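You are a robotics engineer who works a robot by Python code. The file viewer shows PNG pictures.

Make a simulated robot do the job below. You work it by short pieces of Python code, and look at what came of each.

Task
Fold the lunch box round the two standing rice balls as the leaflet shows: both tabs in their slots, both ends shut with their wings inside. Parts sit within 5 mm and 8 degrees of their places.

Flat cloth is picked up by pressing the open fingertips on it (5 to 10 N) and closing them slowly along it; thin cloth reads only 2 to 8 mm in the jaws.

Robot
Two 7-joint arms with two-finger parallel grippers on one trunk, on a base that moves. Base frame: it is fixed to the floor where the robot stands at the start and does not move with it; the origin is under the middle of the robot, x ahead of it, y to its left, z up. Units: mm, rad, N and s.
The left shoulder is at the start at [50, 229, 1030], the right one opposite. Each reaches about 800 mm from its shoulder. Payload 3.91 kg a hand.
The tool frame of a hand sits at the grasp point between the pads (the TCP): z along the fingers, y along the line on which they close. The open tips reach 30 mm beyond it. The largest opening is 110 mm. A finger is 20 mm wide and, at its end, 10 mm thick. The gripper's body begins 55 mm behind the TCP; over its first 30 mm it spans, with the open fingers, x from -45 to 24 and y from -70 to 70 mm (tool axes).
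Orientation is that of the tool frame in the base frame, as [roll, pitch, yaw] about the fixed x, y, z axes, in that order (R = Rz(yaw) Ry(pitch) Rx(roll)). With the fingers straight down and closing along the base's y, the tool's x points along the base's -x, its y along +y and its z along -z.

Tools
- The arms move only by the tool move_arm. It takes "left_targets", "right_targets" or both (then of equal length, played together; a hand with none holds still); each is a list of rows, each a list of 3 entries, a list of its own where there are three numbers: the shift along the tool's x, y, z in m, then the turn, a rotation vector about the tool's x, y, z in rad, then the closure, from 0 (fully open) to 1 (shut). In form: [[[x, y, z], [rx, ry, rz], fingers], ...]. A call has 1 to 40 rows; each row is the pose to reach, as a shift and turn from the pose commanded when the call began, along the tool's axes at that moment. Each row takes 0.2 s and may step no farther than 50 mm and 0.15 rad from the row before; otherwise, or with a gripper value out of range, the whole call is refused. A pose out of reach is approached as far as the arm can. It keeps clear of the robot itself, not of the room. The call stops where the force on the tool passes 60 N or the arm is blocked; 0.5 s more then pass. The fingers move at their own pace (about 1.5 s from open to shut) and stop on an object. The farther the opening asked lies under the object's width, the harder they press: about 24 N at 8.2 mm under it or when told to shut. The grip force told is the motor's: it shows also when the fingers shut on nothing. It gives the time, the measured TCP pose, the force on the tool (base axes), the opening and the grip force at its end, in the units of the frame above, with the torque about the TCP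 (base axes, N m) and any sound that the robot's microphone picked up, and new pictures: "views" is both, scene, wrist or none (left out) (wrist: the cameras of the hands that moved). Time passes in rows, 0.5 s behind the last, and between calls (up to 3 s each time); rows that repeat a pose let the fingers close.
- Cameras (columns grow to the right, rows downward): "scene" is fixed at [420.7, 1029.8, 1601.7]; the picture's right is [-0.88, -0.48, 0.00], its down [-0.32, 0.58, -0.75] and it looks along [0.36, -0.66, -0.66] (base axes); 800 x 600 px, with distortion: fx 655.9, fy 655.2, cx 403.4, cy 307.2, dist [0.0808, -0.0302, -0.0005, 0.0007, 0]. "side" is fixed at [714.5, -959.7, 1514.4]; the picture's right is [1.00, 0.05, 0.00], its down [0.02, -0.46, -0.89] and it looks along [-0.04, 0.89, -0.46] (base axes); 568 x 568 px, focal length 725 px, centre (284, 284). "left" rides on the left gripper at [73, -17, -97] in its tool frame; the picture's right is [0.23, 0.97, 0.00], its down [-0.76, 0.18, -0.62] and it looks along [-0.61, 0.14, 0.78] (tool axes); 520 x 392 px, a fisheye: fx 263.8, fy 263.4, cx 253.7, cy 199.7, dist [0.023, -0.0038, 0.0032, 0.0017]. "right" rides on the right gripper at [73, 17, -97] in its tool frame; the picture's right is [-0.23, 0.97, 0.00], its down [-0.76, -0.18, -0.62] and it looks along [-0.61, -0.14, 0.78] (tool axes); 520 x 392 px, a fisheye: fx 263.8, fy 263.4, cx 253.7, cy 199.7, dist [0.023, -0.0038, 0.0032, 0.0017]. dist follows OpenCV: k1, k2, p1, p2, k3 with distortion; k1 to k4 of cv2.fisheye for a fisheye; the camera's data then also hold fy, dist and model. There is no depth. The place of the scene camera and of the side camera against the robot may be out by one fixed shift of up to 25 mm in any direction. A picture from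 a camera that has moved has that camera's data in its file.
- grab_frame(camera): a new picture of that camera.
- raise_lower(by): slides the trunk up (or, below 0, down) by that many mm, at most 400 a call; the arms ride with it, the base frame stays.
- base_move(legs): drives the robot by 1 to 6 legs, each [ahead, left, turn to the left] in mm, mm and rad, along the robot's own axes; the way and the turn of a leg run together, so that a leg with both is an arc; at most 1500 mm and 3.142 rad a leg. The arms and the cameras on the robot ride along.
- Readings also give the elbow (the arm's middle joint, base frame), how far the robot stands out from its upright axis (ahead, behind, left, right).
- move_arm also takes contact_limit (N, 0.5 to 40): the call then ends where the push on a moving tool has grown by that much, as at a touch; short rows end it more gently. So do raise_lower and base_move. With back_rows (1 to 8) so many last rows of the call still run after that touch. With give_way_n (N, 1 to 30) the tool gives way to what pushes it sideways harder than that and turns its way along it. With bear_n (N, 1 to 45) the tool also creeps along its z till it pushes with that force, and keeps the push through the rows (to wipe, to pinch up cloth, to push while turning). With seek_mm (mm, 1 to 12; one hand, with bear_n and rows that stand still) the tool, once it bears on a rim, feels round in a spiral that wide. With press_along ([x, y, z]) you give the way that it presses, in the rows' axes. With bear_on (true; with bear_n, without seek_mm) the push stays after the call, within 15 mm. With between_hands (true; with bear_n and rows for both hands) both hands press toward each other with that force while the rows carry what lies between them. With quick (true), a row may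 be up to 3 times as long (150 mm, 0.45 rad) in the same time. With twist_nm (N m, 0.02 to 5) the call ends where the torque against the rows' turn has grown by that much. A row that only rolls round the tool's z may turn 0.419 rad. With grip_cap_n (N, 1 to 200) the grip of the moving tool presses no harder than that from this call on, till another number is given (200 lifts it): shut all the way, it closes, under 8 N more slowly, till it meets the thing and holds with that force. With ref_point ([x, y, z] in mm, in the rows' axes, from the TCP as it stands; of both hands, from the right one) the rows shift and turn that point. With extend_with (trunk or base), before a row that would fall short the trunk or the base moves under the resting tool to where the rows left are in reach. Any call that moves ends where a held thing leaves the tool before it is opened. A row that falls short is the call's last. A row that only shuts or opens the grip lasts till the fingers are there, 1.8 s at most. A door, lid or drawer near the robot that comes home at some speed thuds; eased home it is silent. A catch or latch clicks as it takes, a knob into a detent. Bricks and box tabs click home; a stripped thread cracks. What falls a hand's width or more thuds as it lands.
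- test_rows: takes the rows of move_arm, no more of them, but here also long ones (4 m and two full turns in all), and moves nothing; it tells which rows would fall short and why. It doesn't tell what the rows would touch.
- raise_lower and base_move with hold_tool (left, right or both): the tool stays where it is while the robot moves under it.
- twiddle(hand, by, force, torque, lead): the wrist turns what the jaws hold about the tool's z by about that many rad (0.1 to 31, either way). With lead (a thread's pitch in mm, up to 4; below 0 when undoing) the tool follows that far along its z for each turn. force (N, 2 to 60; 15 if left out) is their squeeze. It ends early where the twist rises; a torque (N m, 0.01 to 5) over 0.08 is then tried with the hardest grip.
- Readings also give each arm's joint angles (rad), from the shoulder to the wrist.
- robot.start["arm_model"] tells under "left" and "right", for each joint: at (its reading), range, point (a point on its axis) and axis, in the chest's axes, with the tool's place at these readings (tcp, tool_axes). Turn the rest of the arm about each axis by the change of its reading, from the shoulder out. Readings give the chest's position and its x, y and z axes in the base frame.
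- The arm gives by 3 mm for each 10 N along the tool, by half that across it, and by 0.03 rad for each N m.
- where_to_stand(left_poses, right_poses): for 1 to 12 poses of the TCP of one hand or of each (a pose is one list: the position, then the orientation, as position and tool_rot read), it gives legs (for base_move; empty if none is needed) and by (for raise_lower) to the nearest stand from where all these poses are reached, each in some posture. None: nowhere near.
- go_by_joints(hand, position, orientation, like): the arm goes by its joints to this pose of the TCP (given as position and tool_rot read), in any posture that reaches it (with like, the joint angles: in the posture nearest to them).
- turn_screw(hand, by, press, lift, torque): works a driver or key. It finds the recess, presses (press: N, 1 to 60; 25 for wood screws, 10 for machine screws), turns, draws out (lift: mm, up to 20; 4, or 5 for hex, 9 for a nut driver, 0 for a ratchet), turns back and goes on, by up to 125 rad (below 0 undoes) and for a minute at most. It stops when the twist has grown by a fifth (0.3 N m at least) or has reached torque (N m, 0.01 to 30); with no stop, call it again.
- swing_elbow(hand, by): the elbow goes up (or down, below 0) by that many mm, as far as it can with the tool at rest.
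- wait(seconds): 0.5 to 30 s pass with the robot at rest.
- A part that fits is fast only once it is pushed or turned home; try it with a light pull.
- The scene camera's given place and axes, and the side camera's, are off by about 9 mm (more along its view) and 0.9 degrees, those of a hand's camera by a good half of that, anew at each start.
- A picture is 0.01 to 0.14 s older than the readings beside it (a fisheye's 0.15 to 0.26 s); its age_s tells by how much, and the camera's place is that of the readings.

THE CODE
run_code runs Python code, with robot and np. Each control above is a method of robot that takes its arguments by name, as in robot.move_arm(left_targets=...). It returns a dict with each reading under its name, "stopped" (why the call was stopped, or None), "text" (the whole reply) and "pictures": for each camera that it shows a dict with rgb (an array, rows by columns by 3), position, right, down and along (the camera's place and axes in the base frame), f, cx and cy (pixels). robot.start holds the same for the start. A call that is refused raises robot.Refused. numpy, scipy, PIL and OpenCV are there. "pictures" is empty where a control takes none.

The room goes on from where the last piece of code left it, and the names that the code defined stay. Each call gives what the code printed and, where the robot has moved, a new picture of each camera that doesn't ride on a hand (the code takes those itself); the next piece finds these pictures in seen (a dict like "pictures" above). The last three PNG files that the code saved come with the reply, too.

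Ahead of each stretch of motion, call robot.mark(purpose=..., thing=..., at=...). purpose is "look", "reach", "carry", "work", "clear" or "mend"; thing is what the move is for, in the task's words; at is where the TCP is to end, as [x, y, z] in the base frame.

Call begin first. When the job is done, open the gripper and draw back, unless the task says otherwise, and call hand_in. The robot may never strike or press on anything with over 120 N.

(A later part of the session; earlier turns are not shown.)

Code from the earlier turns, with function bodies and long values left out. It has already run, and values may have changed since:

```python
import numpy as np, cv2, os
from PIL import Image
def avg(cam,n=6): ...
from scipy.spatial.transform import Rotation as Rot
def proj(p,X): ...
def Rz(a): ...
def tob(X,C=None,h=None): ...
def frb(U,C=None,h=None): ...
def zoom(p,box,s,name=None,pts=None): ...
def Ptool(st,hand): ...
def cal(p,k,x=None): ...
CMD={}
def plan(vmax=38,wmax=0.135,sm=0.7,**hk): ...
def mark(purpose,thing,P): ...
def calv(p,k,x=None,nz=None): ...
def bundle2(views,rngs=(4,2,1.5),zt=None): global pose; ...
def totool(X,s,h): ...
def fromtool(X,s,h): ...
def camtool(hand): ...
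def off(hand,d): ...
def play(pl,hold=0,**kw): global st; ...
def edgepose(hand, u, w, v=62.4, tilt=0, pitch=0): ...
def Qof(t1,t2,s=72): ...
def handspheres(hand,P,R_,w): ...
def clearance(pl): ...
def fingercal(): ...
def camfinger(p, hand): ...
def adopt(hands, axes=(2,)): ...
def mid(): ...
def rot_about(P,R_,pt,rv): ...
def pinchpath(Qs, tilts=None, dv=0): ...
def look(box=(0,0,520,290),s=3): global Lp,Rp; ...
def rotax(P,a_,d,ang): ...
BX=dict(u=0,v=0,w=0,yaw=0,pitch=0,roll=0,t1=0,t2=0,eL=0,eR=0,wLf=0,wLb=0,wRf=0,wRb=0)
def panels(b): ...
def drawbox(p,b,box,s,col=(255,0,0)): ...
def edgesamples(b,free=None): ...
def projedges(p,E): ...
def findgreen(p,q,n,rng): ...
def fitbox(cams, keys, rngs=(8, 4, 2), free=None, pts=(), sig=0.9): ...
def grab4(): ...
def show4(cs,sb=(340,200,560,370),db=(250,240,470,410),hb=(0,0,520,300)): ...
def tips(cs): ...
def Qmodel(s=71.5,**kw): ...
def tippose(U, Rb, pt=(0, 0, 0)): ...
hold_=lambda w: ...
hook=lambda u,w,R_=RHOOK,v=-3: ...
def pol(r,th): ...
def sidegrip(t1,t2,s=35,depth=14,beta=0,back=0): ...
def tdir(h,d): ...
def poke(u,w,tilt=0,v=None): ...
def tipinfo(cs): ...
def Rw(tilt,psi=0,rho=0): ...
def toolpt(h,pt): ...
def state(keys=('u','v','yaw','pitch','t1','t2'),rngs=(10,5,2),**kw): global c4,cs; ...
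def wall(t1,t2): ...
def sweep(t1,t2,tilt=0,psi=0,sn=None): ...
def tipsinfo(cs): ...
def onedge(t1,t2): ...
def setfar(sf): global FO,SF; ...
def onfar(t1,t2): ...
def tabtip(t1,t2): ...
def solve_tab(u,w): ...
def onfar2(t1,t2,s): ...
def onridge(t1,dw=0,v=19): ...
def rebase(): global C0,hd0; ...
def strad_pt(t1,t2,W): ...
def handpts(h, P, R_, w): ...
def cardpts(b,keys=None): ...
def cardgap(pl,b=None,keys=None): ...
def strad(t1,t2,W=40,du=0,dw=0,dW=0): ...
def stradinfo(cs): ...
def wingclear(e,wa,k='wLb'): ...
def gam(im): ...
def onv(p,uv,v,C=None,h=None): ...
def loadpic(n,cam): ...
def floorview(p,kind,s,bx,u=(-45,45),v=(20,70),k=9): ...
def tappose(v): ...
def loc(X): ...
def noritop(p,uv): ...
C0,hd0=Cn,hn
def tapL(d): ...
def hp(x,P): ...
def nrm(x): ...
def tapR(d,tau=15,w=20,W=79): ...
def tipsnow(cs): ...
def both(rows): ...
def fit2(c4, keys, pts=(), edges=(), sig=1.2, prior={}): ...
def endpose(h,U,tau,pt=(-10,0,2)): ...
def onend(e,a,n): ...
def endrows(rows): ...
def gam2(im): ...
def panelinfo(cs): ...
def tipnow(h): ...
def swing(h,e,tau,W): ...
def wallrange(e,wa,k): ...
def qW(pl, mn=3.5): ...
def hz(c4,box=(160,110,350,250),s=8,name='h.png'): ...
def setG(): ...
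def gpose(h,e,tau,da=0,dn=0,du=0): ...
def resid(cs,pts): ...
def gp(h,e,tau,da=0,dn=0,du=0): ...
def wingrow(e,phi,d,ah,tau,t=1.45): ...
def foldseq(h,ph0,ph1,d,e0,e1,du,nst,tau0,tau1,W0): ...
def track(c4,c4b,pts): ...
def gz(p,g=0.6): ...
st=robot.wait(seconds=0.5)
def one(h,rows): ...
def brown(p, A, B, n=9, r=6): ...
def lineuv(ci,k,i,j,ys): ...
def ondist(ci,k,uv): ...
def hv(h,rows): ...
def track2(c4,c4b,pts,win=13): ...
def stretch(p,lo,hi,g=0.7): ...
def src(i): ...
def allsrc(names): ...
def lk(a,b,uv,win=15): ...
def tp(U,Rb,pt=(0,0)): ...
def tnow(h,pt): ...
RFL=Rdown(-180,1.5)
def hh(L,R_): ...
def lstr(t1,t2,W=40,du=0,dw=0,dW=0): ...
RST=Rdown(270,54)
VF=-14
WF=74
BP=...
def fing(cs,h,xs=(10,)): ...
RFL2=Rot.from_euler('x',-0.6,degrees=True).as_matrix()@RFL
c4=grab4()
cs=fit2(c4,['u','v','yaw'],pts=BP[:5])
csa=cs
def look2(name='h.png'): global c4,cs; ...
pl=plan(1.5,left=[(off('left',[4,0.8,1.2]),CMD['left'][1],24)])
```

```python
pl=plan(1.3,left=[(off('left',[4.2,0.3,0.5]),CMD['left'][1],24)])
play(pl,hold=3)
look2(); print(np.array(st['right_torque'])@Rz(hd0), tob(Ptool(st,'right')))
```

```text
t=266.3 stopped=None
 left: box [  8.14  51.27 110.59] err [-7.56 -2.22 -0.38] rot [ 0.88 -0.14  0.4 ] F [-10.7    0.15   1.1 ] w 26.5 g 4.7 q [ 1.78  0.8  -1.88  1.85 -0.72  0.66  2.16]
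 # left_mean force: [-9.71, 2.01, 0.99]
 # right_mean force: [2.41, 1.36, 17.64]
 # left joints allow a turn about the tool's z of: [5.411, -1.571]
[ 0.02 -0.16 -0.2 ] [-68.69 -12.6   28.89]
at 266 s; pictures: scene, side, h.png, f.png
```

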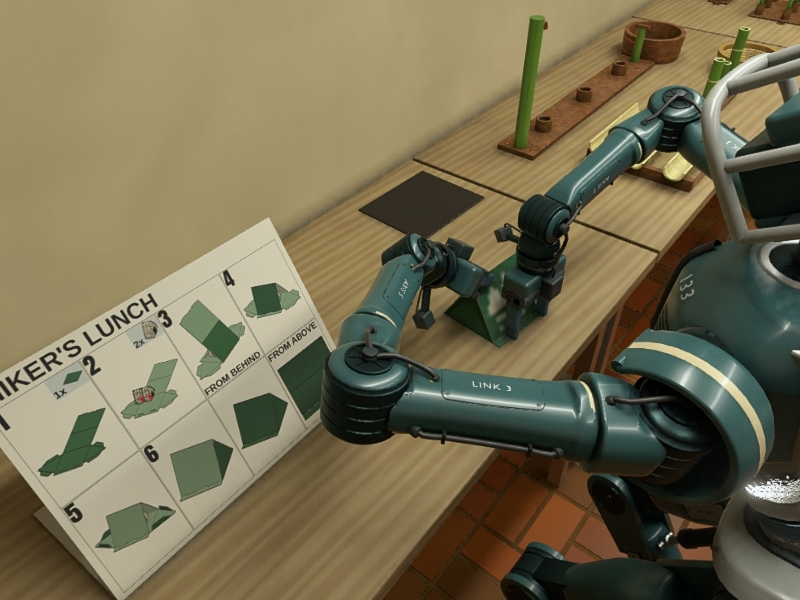

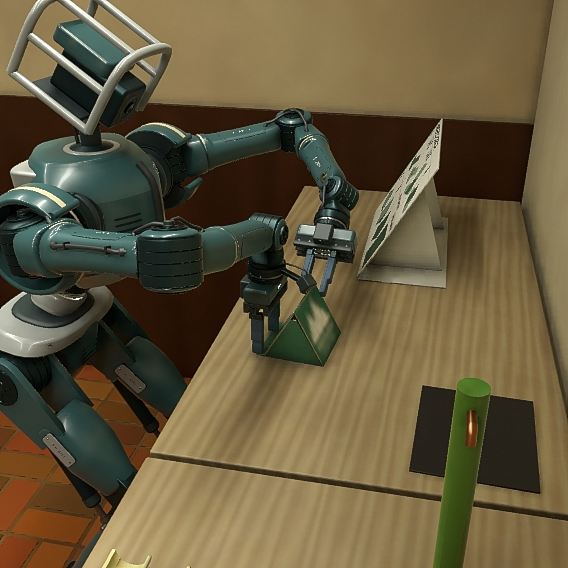

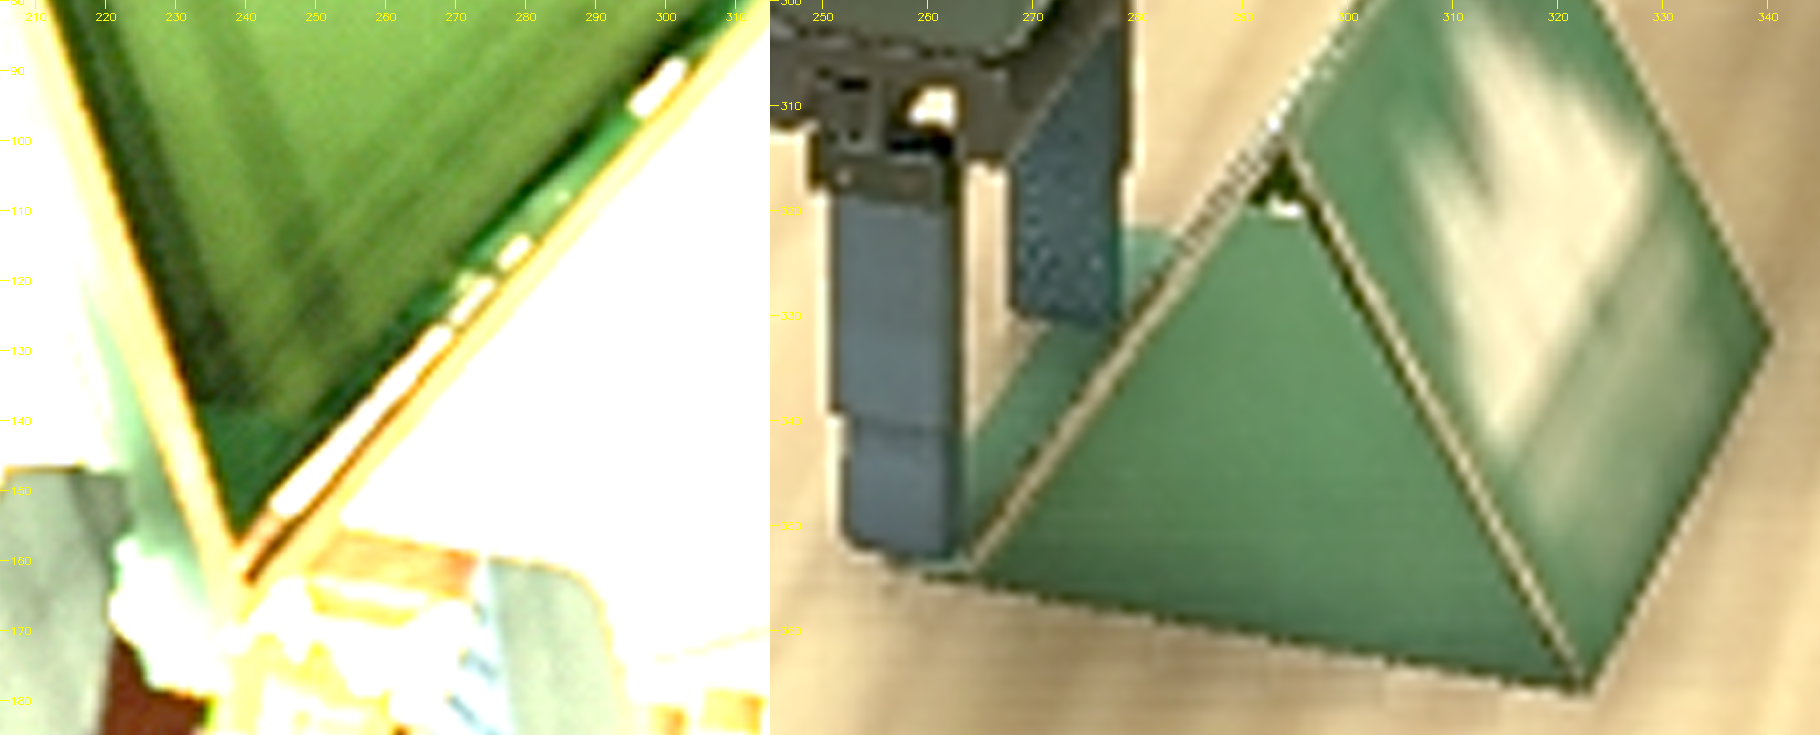

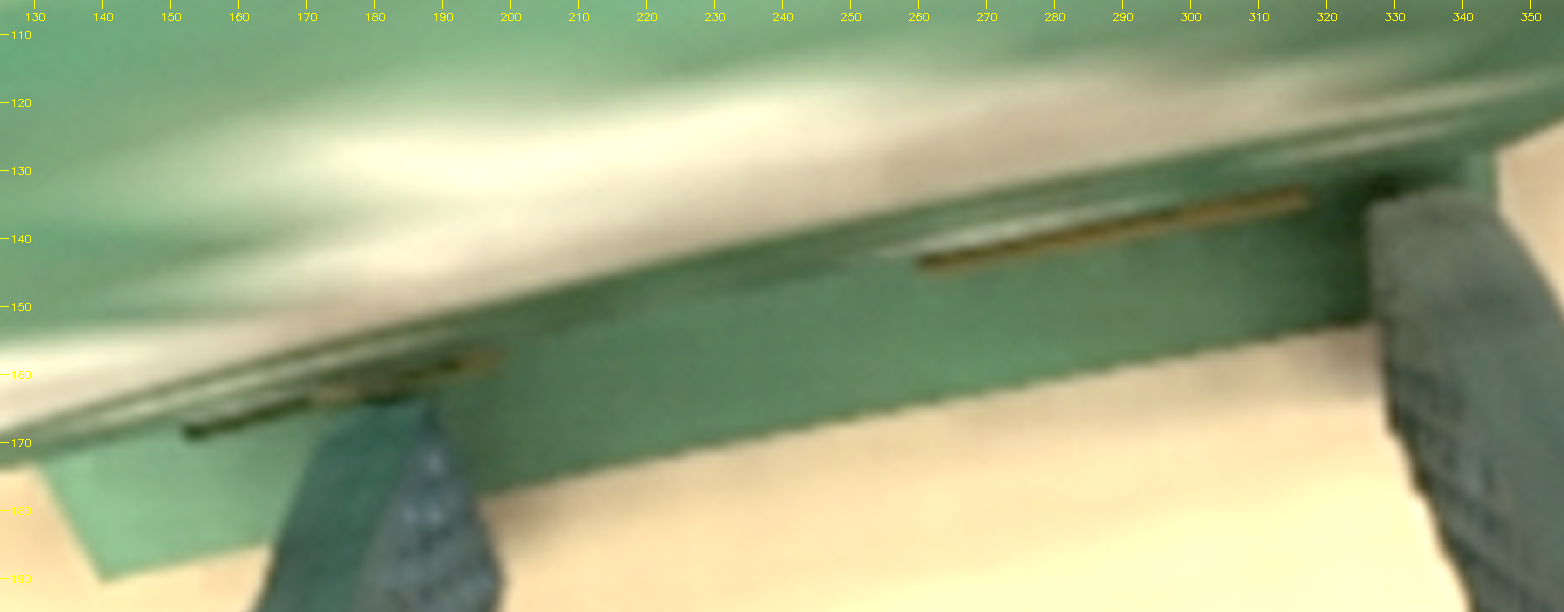

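```python
pl=plan(1.3,left=[(off('left',[4.0,-0.3,1.3]),CMD['left'][1],24)],right=[(off('right',[0,0,-3.0]),CMD['right'][1],WF)])
play(pl,hold=3)
look2(); print(np.array(st['right_torque'])@Rz(hd0), tob(Ptool(st,'right')))
```

```text
t=268.2 stopped=None
 left: box [ 11.03  50.9  111.09] err [-8.67 -2.29 -1.18] rot [0.75 0.2  0.1 ] F [-11.05  -0.47  -1.3 ] w 26.8 g 5.3 q [ 1.78  0.79 -1.87  1.83 -0.71  0.67  2.16]
 right: box [-67.14 -11.46  30.19] err [ 1.68  2.73 12.24] rot [0.65 1.04 1.09] F [ 4.15 -0.44 22.4 ] w 74.2 g 0.0 q [ 1.77  0.34 -1.83  1.9  -1.44  1.33  1.52]
 # left_mean force: [-10.55, 2.69, -0.55]
 # right_mean force: [3.66, -1.44, 21.84]
 # left joints allow a turn about the tool's z of: [5.411, -1.571]
 # right joints allow a turn about the tool's z of: [2.094, -4.363]
[-0.   -0.26 -0.33] [-67.14 -11.46  30.19]
at 268 s; pictures: scene, side, h.png, f.png
```

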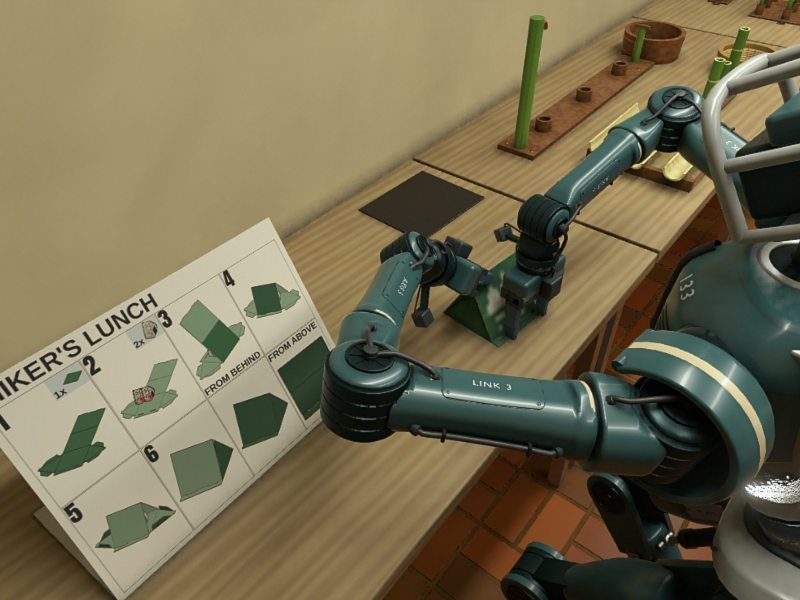

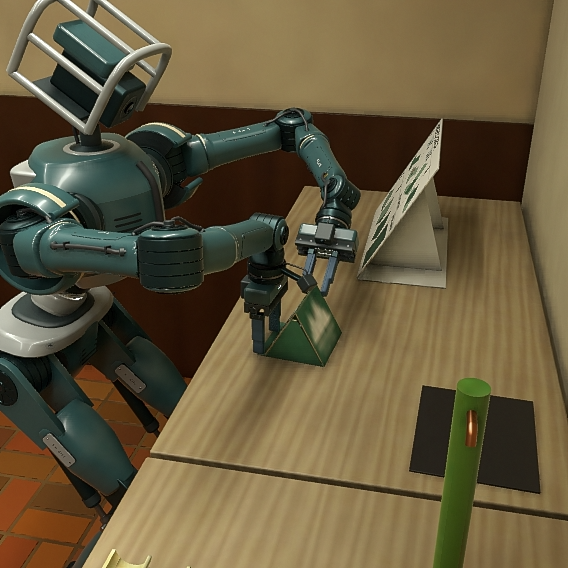

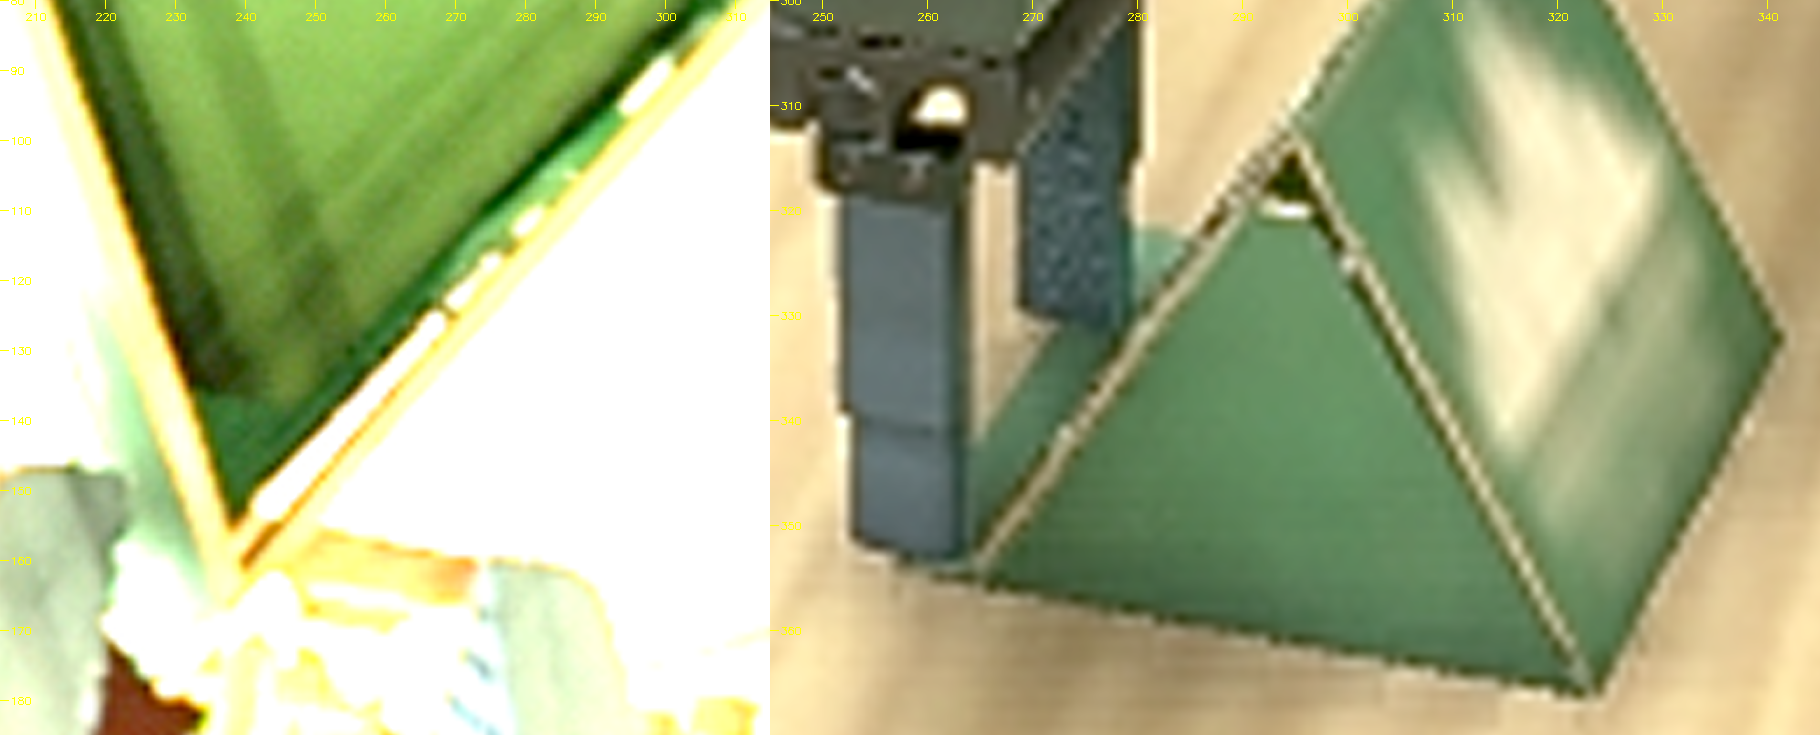

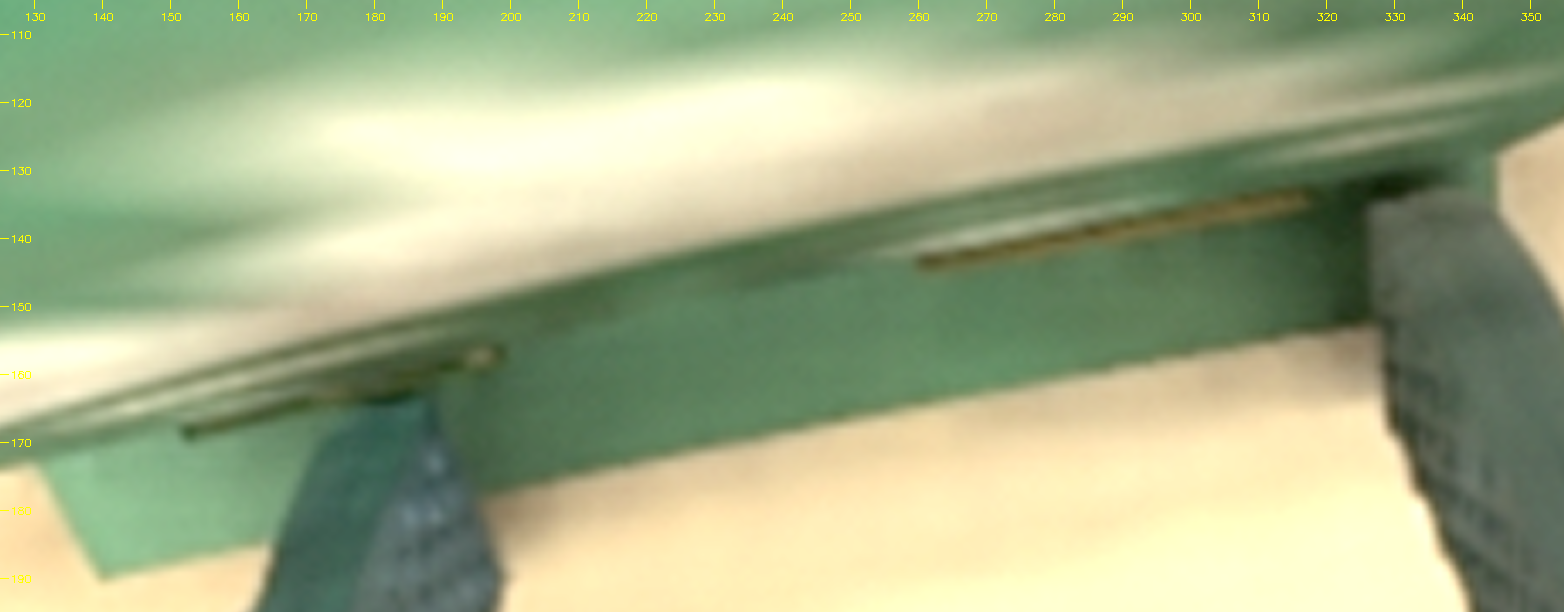

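```python
pL=cal(avg('left',12),'left')
Image.fromarray(np.vstack([zoom(stretch(csa[2],0,50),(185,0,395,180),5.2),zoom(stretch(pL,0,50),(170,0,380,180),5.2)])).save('h.png')
Image.fromarray(np.hstack([zoom(stretch(csa[0],0,70),(438,285,505,350),12),zoom(stretch(calv(avg('scene',10),'scene'),0,70),(438,285,505,350),12)])).save('f.png')
```

```text
at 268 s; pictures: h.png, f.png
```

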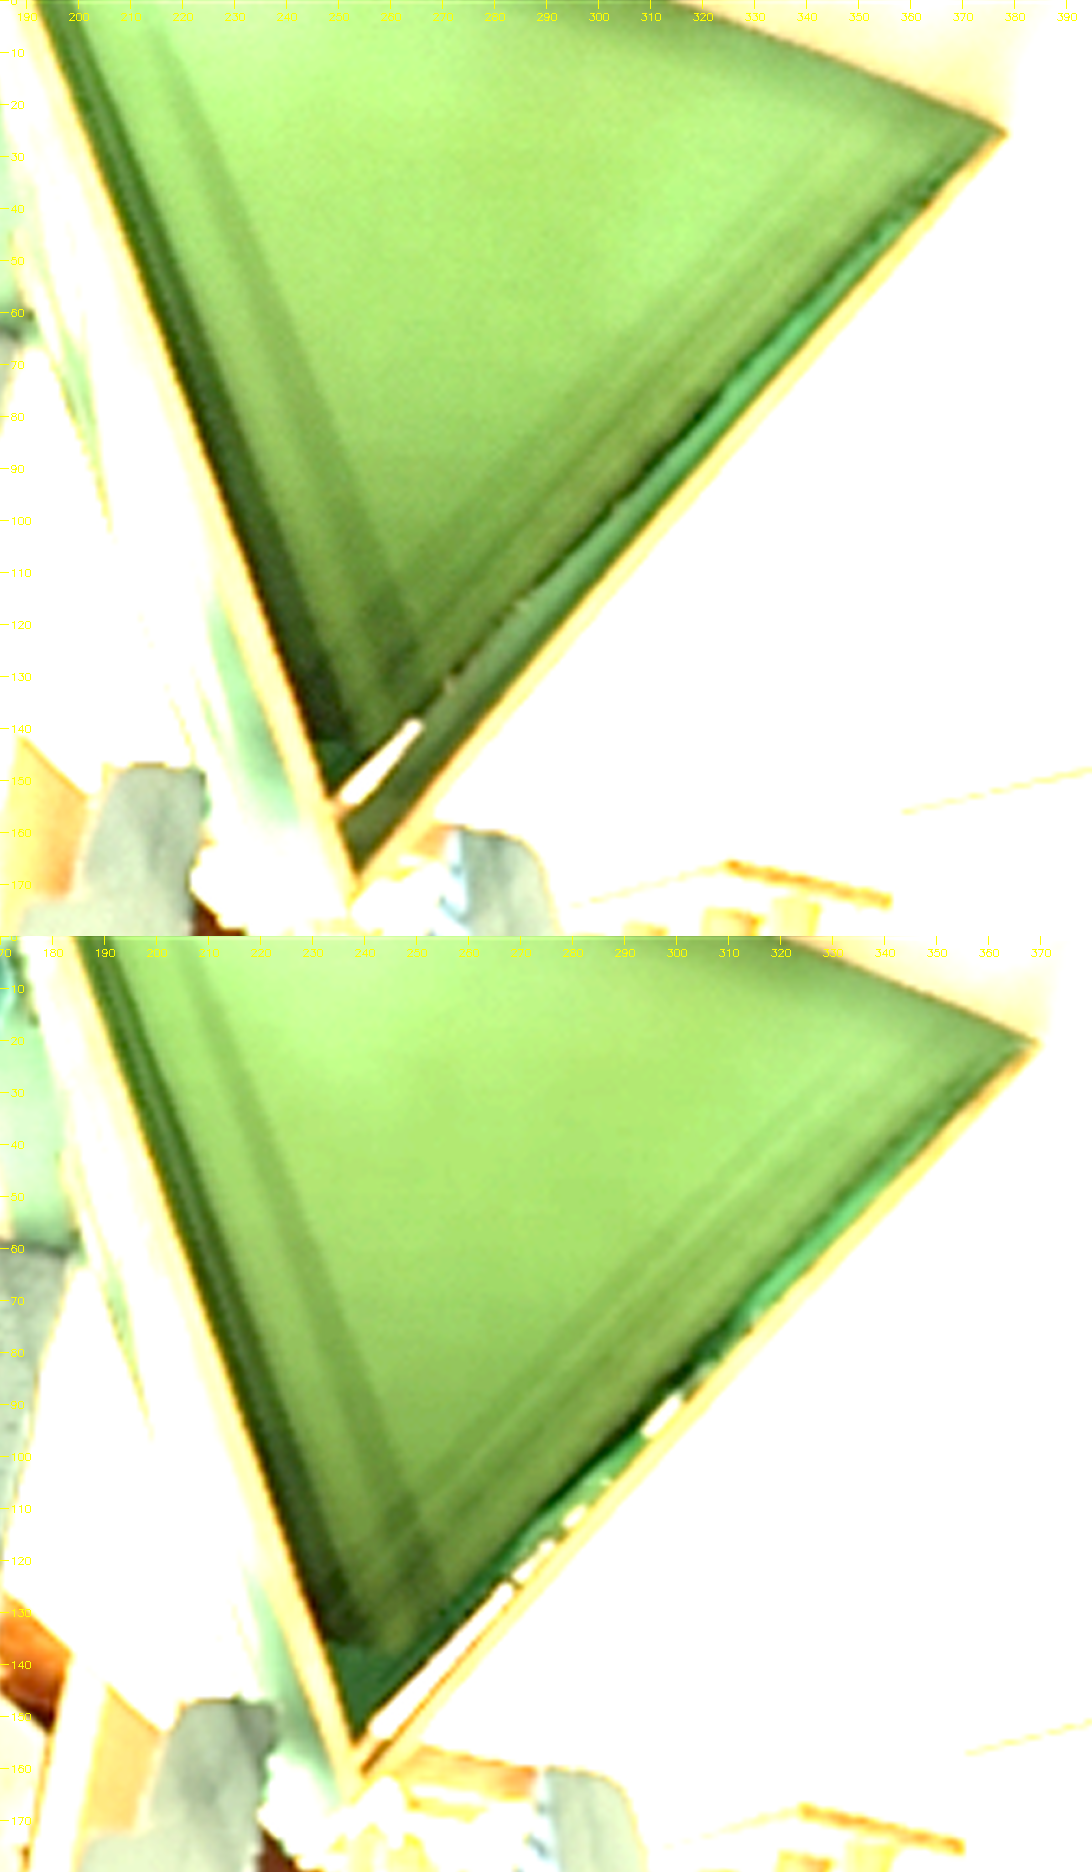

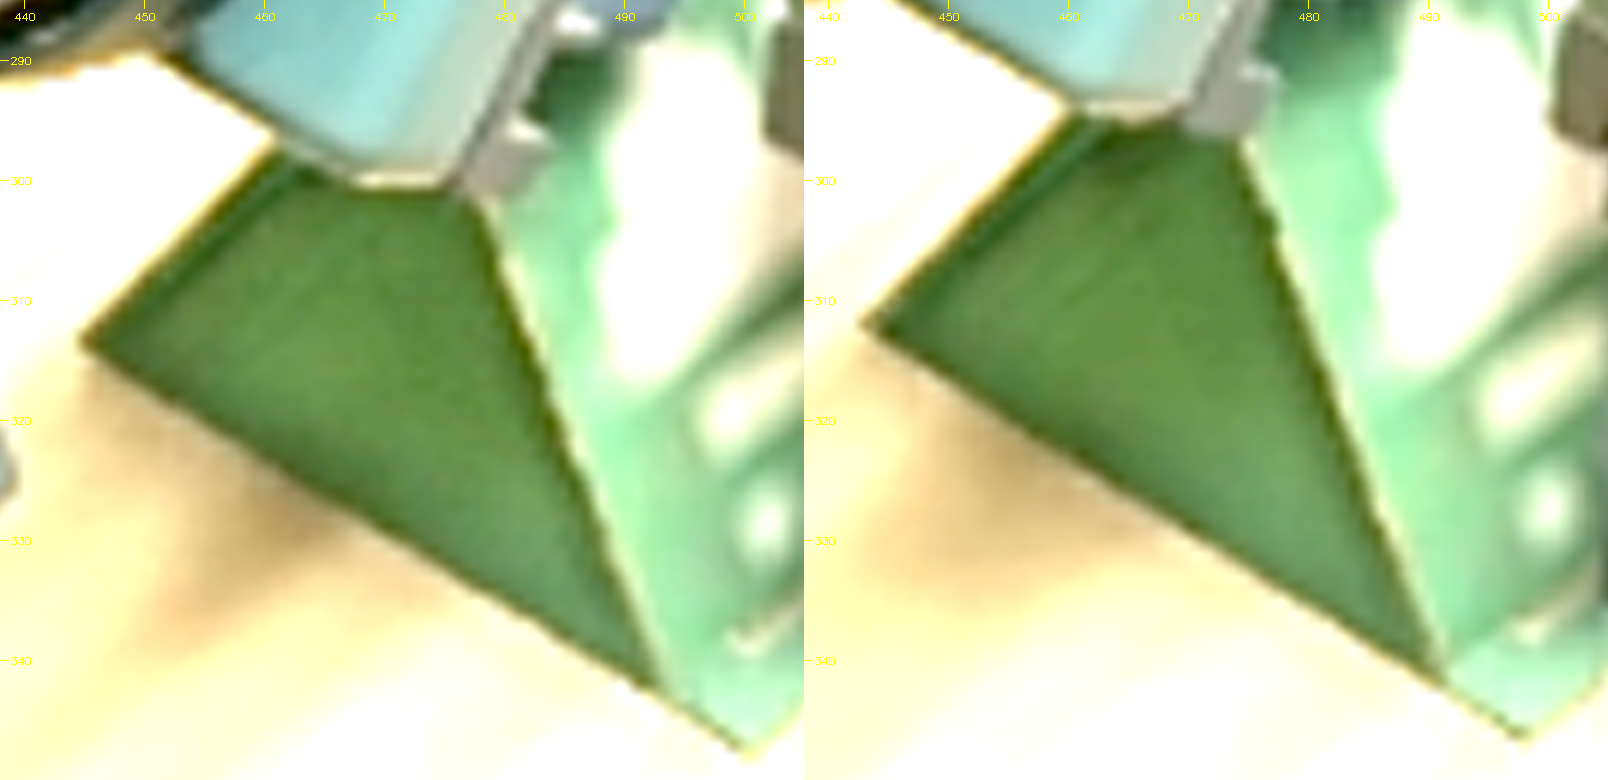

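```python
pl=plan(1.3,left=[(off('left',[4.0,-0.3,1.0]),CMD['left'][1],24)],right=[(off('right',[-2.2,0,-2.5]),CMD['right'][1],WF)])
play(pl,hold=3)
look2(); print(np.array(st['right_torque'])@Rz(hd0), tob(Ptool(st,'right')))
```

```text
t=270.1 stopped=None
 left: box [ 18.6   50.85 116.59] err [-5.1  -2.04  3.32] rot [ 0.39 -0.2   0.14] F [-8.34  2.95  6.7 ] w 26.1 g 4.1 q [ 1.78  0.79 -1.86  1.81 -0.7   0.68  2.16]
 right: box [-67.26 -11.39  30.09] err [ 3.75  2.8  14.64] rot [0.46 1.61 1.04] F [ 6.78 -2.54 28.5 ] w 74.2 g 0.0 q [ 1.77  0.34 -1.83  1.91 -1.45  1.33  1.53]
 # left_mean force: [-7.09, 5.05, 6.04]
 # right_mean force: [5.92, -4.83, 28.57]
 # left joints allow a turn about the tool's z of: [5.411, -1.571]
 # right joints allow a turn about the tool's z of: [2.094, -4.538]
[-0.02 -0.36 -0.35] [-67.26 -11.39  30.09]
at 270 s; pictures: scene, side, h.png, f.png
```

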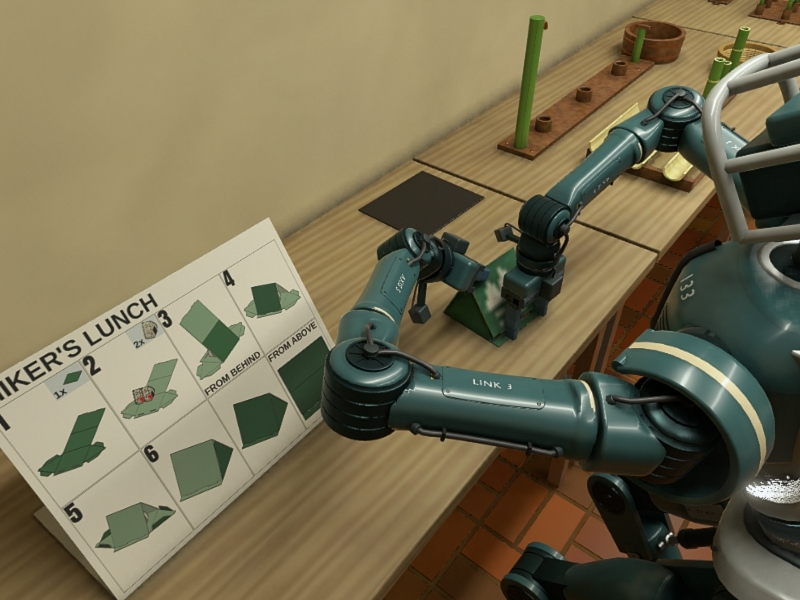

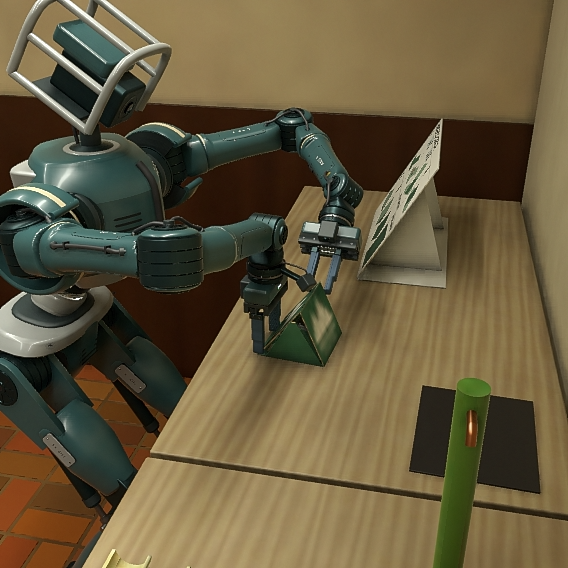

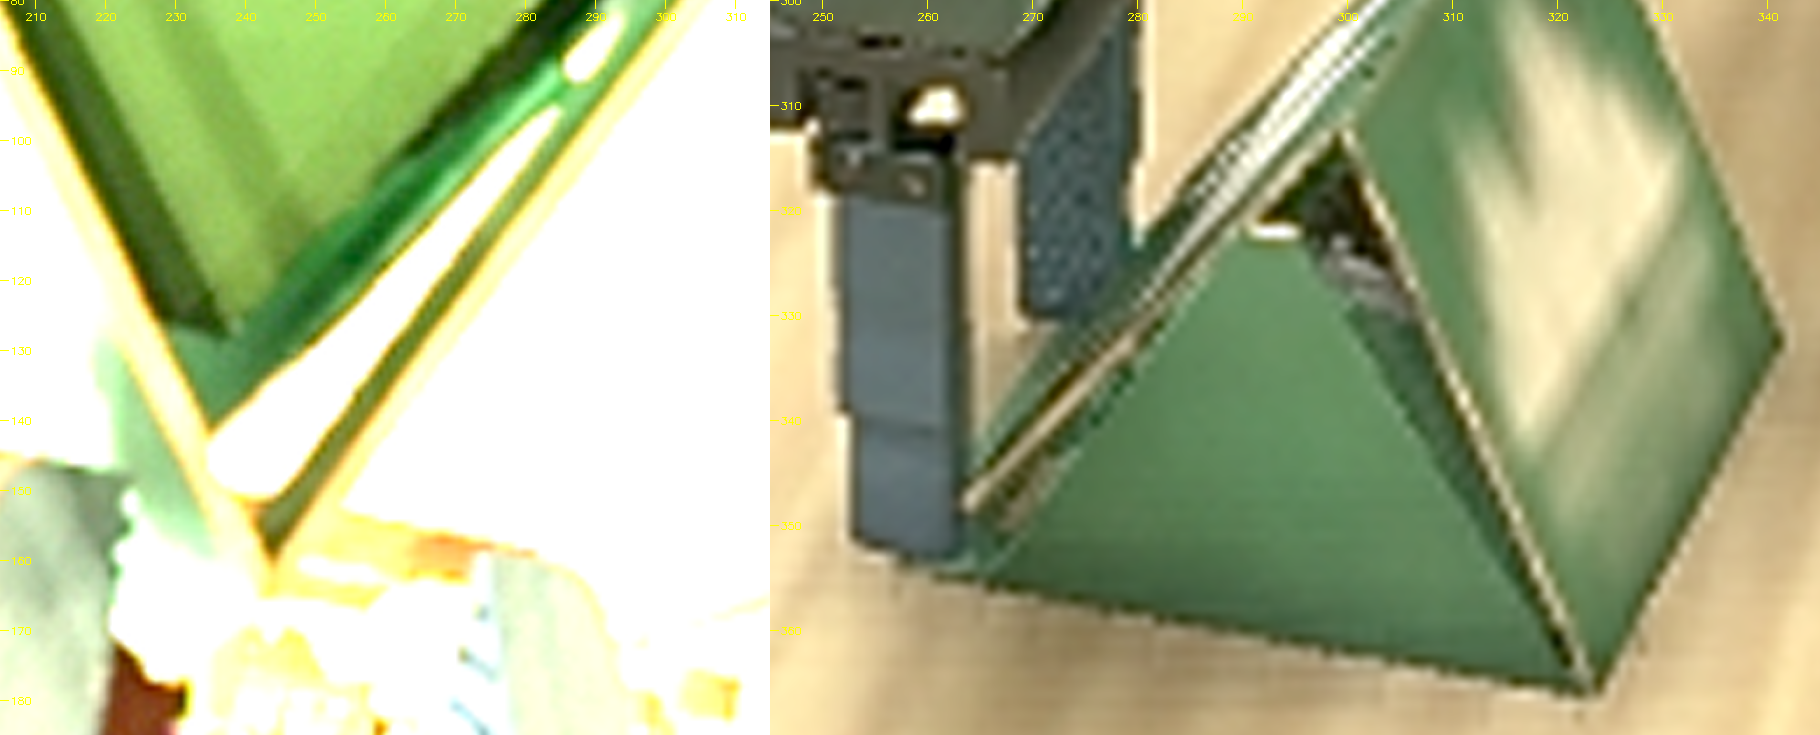

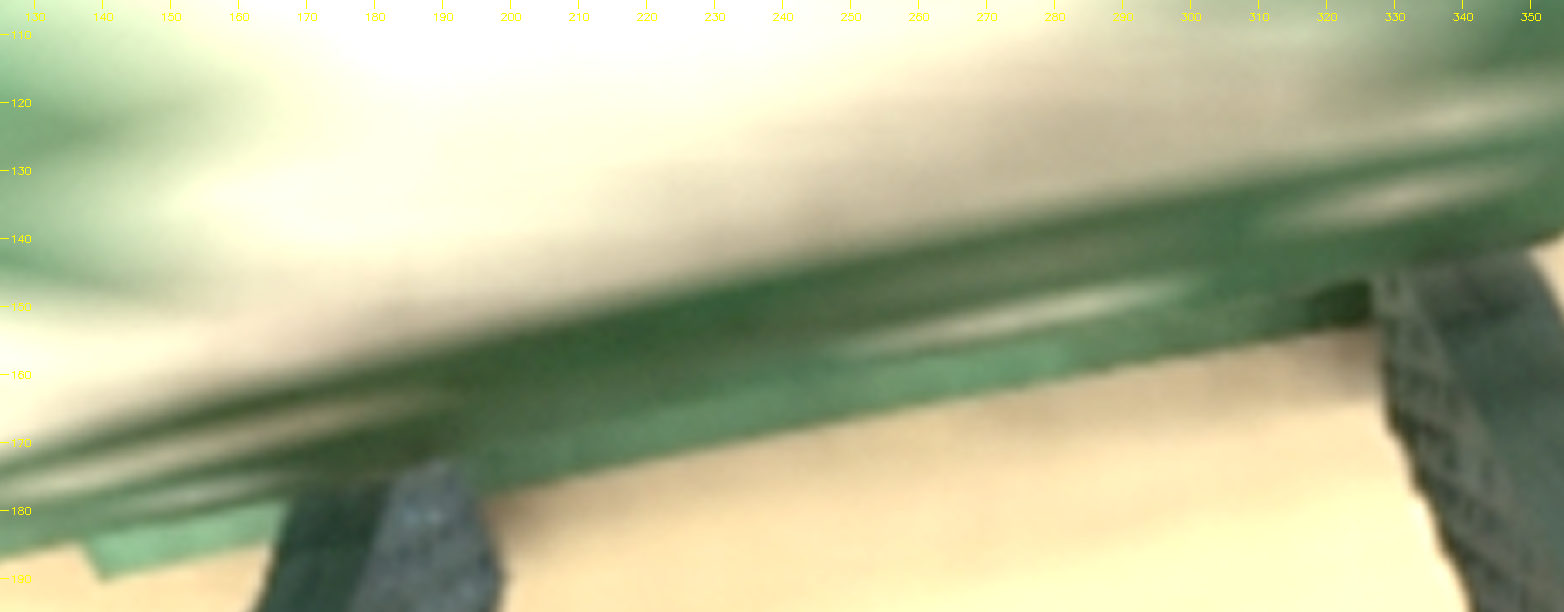

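```python
BX.update(u=3,v=1.5,yaw=-1,t1=114.5,t2=117,eR=85)
c4=[('scene',calv(avg('scene',6),'scene')),('side',calv(avg('side',6),'side')),('left',cal(avg('left',6),'left')),('right',cal(avg('right',4),'right'))]
cs=[c[1] for c in c4]
Image.fromarray(np.hstack([zoom(gz(cs[0],0.6),(435,245,550,355),7),zoom(gz(cs[1],0.6),(245,265,355,375),7)])).save('f.png')
Image.fromarray(zoom(gz(cs[2],0.55),(130,0,390,200),6)).save('h.png')
Image.fromarray(zoom(gz(cs[3],0.7),(0,0,520,220),3)).save('a.png')
print([l for l in st['text'].split('\n') if not l.startswith(('left','right','chest','trunk','stands','robot'))])
```

```text
['time_s: 270.1']
at 270 s; pictures: f.png, h.png, a.png
```

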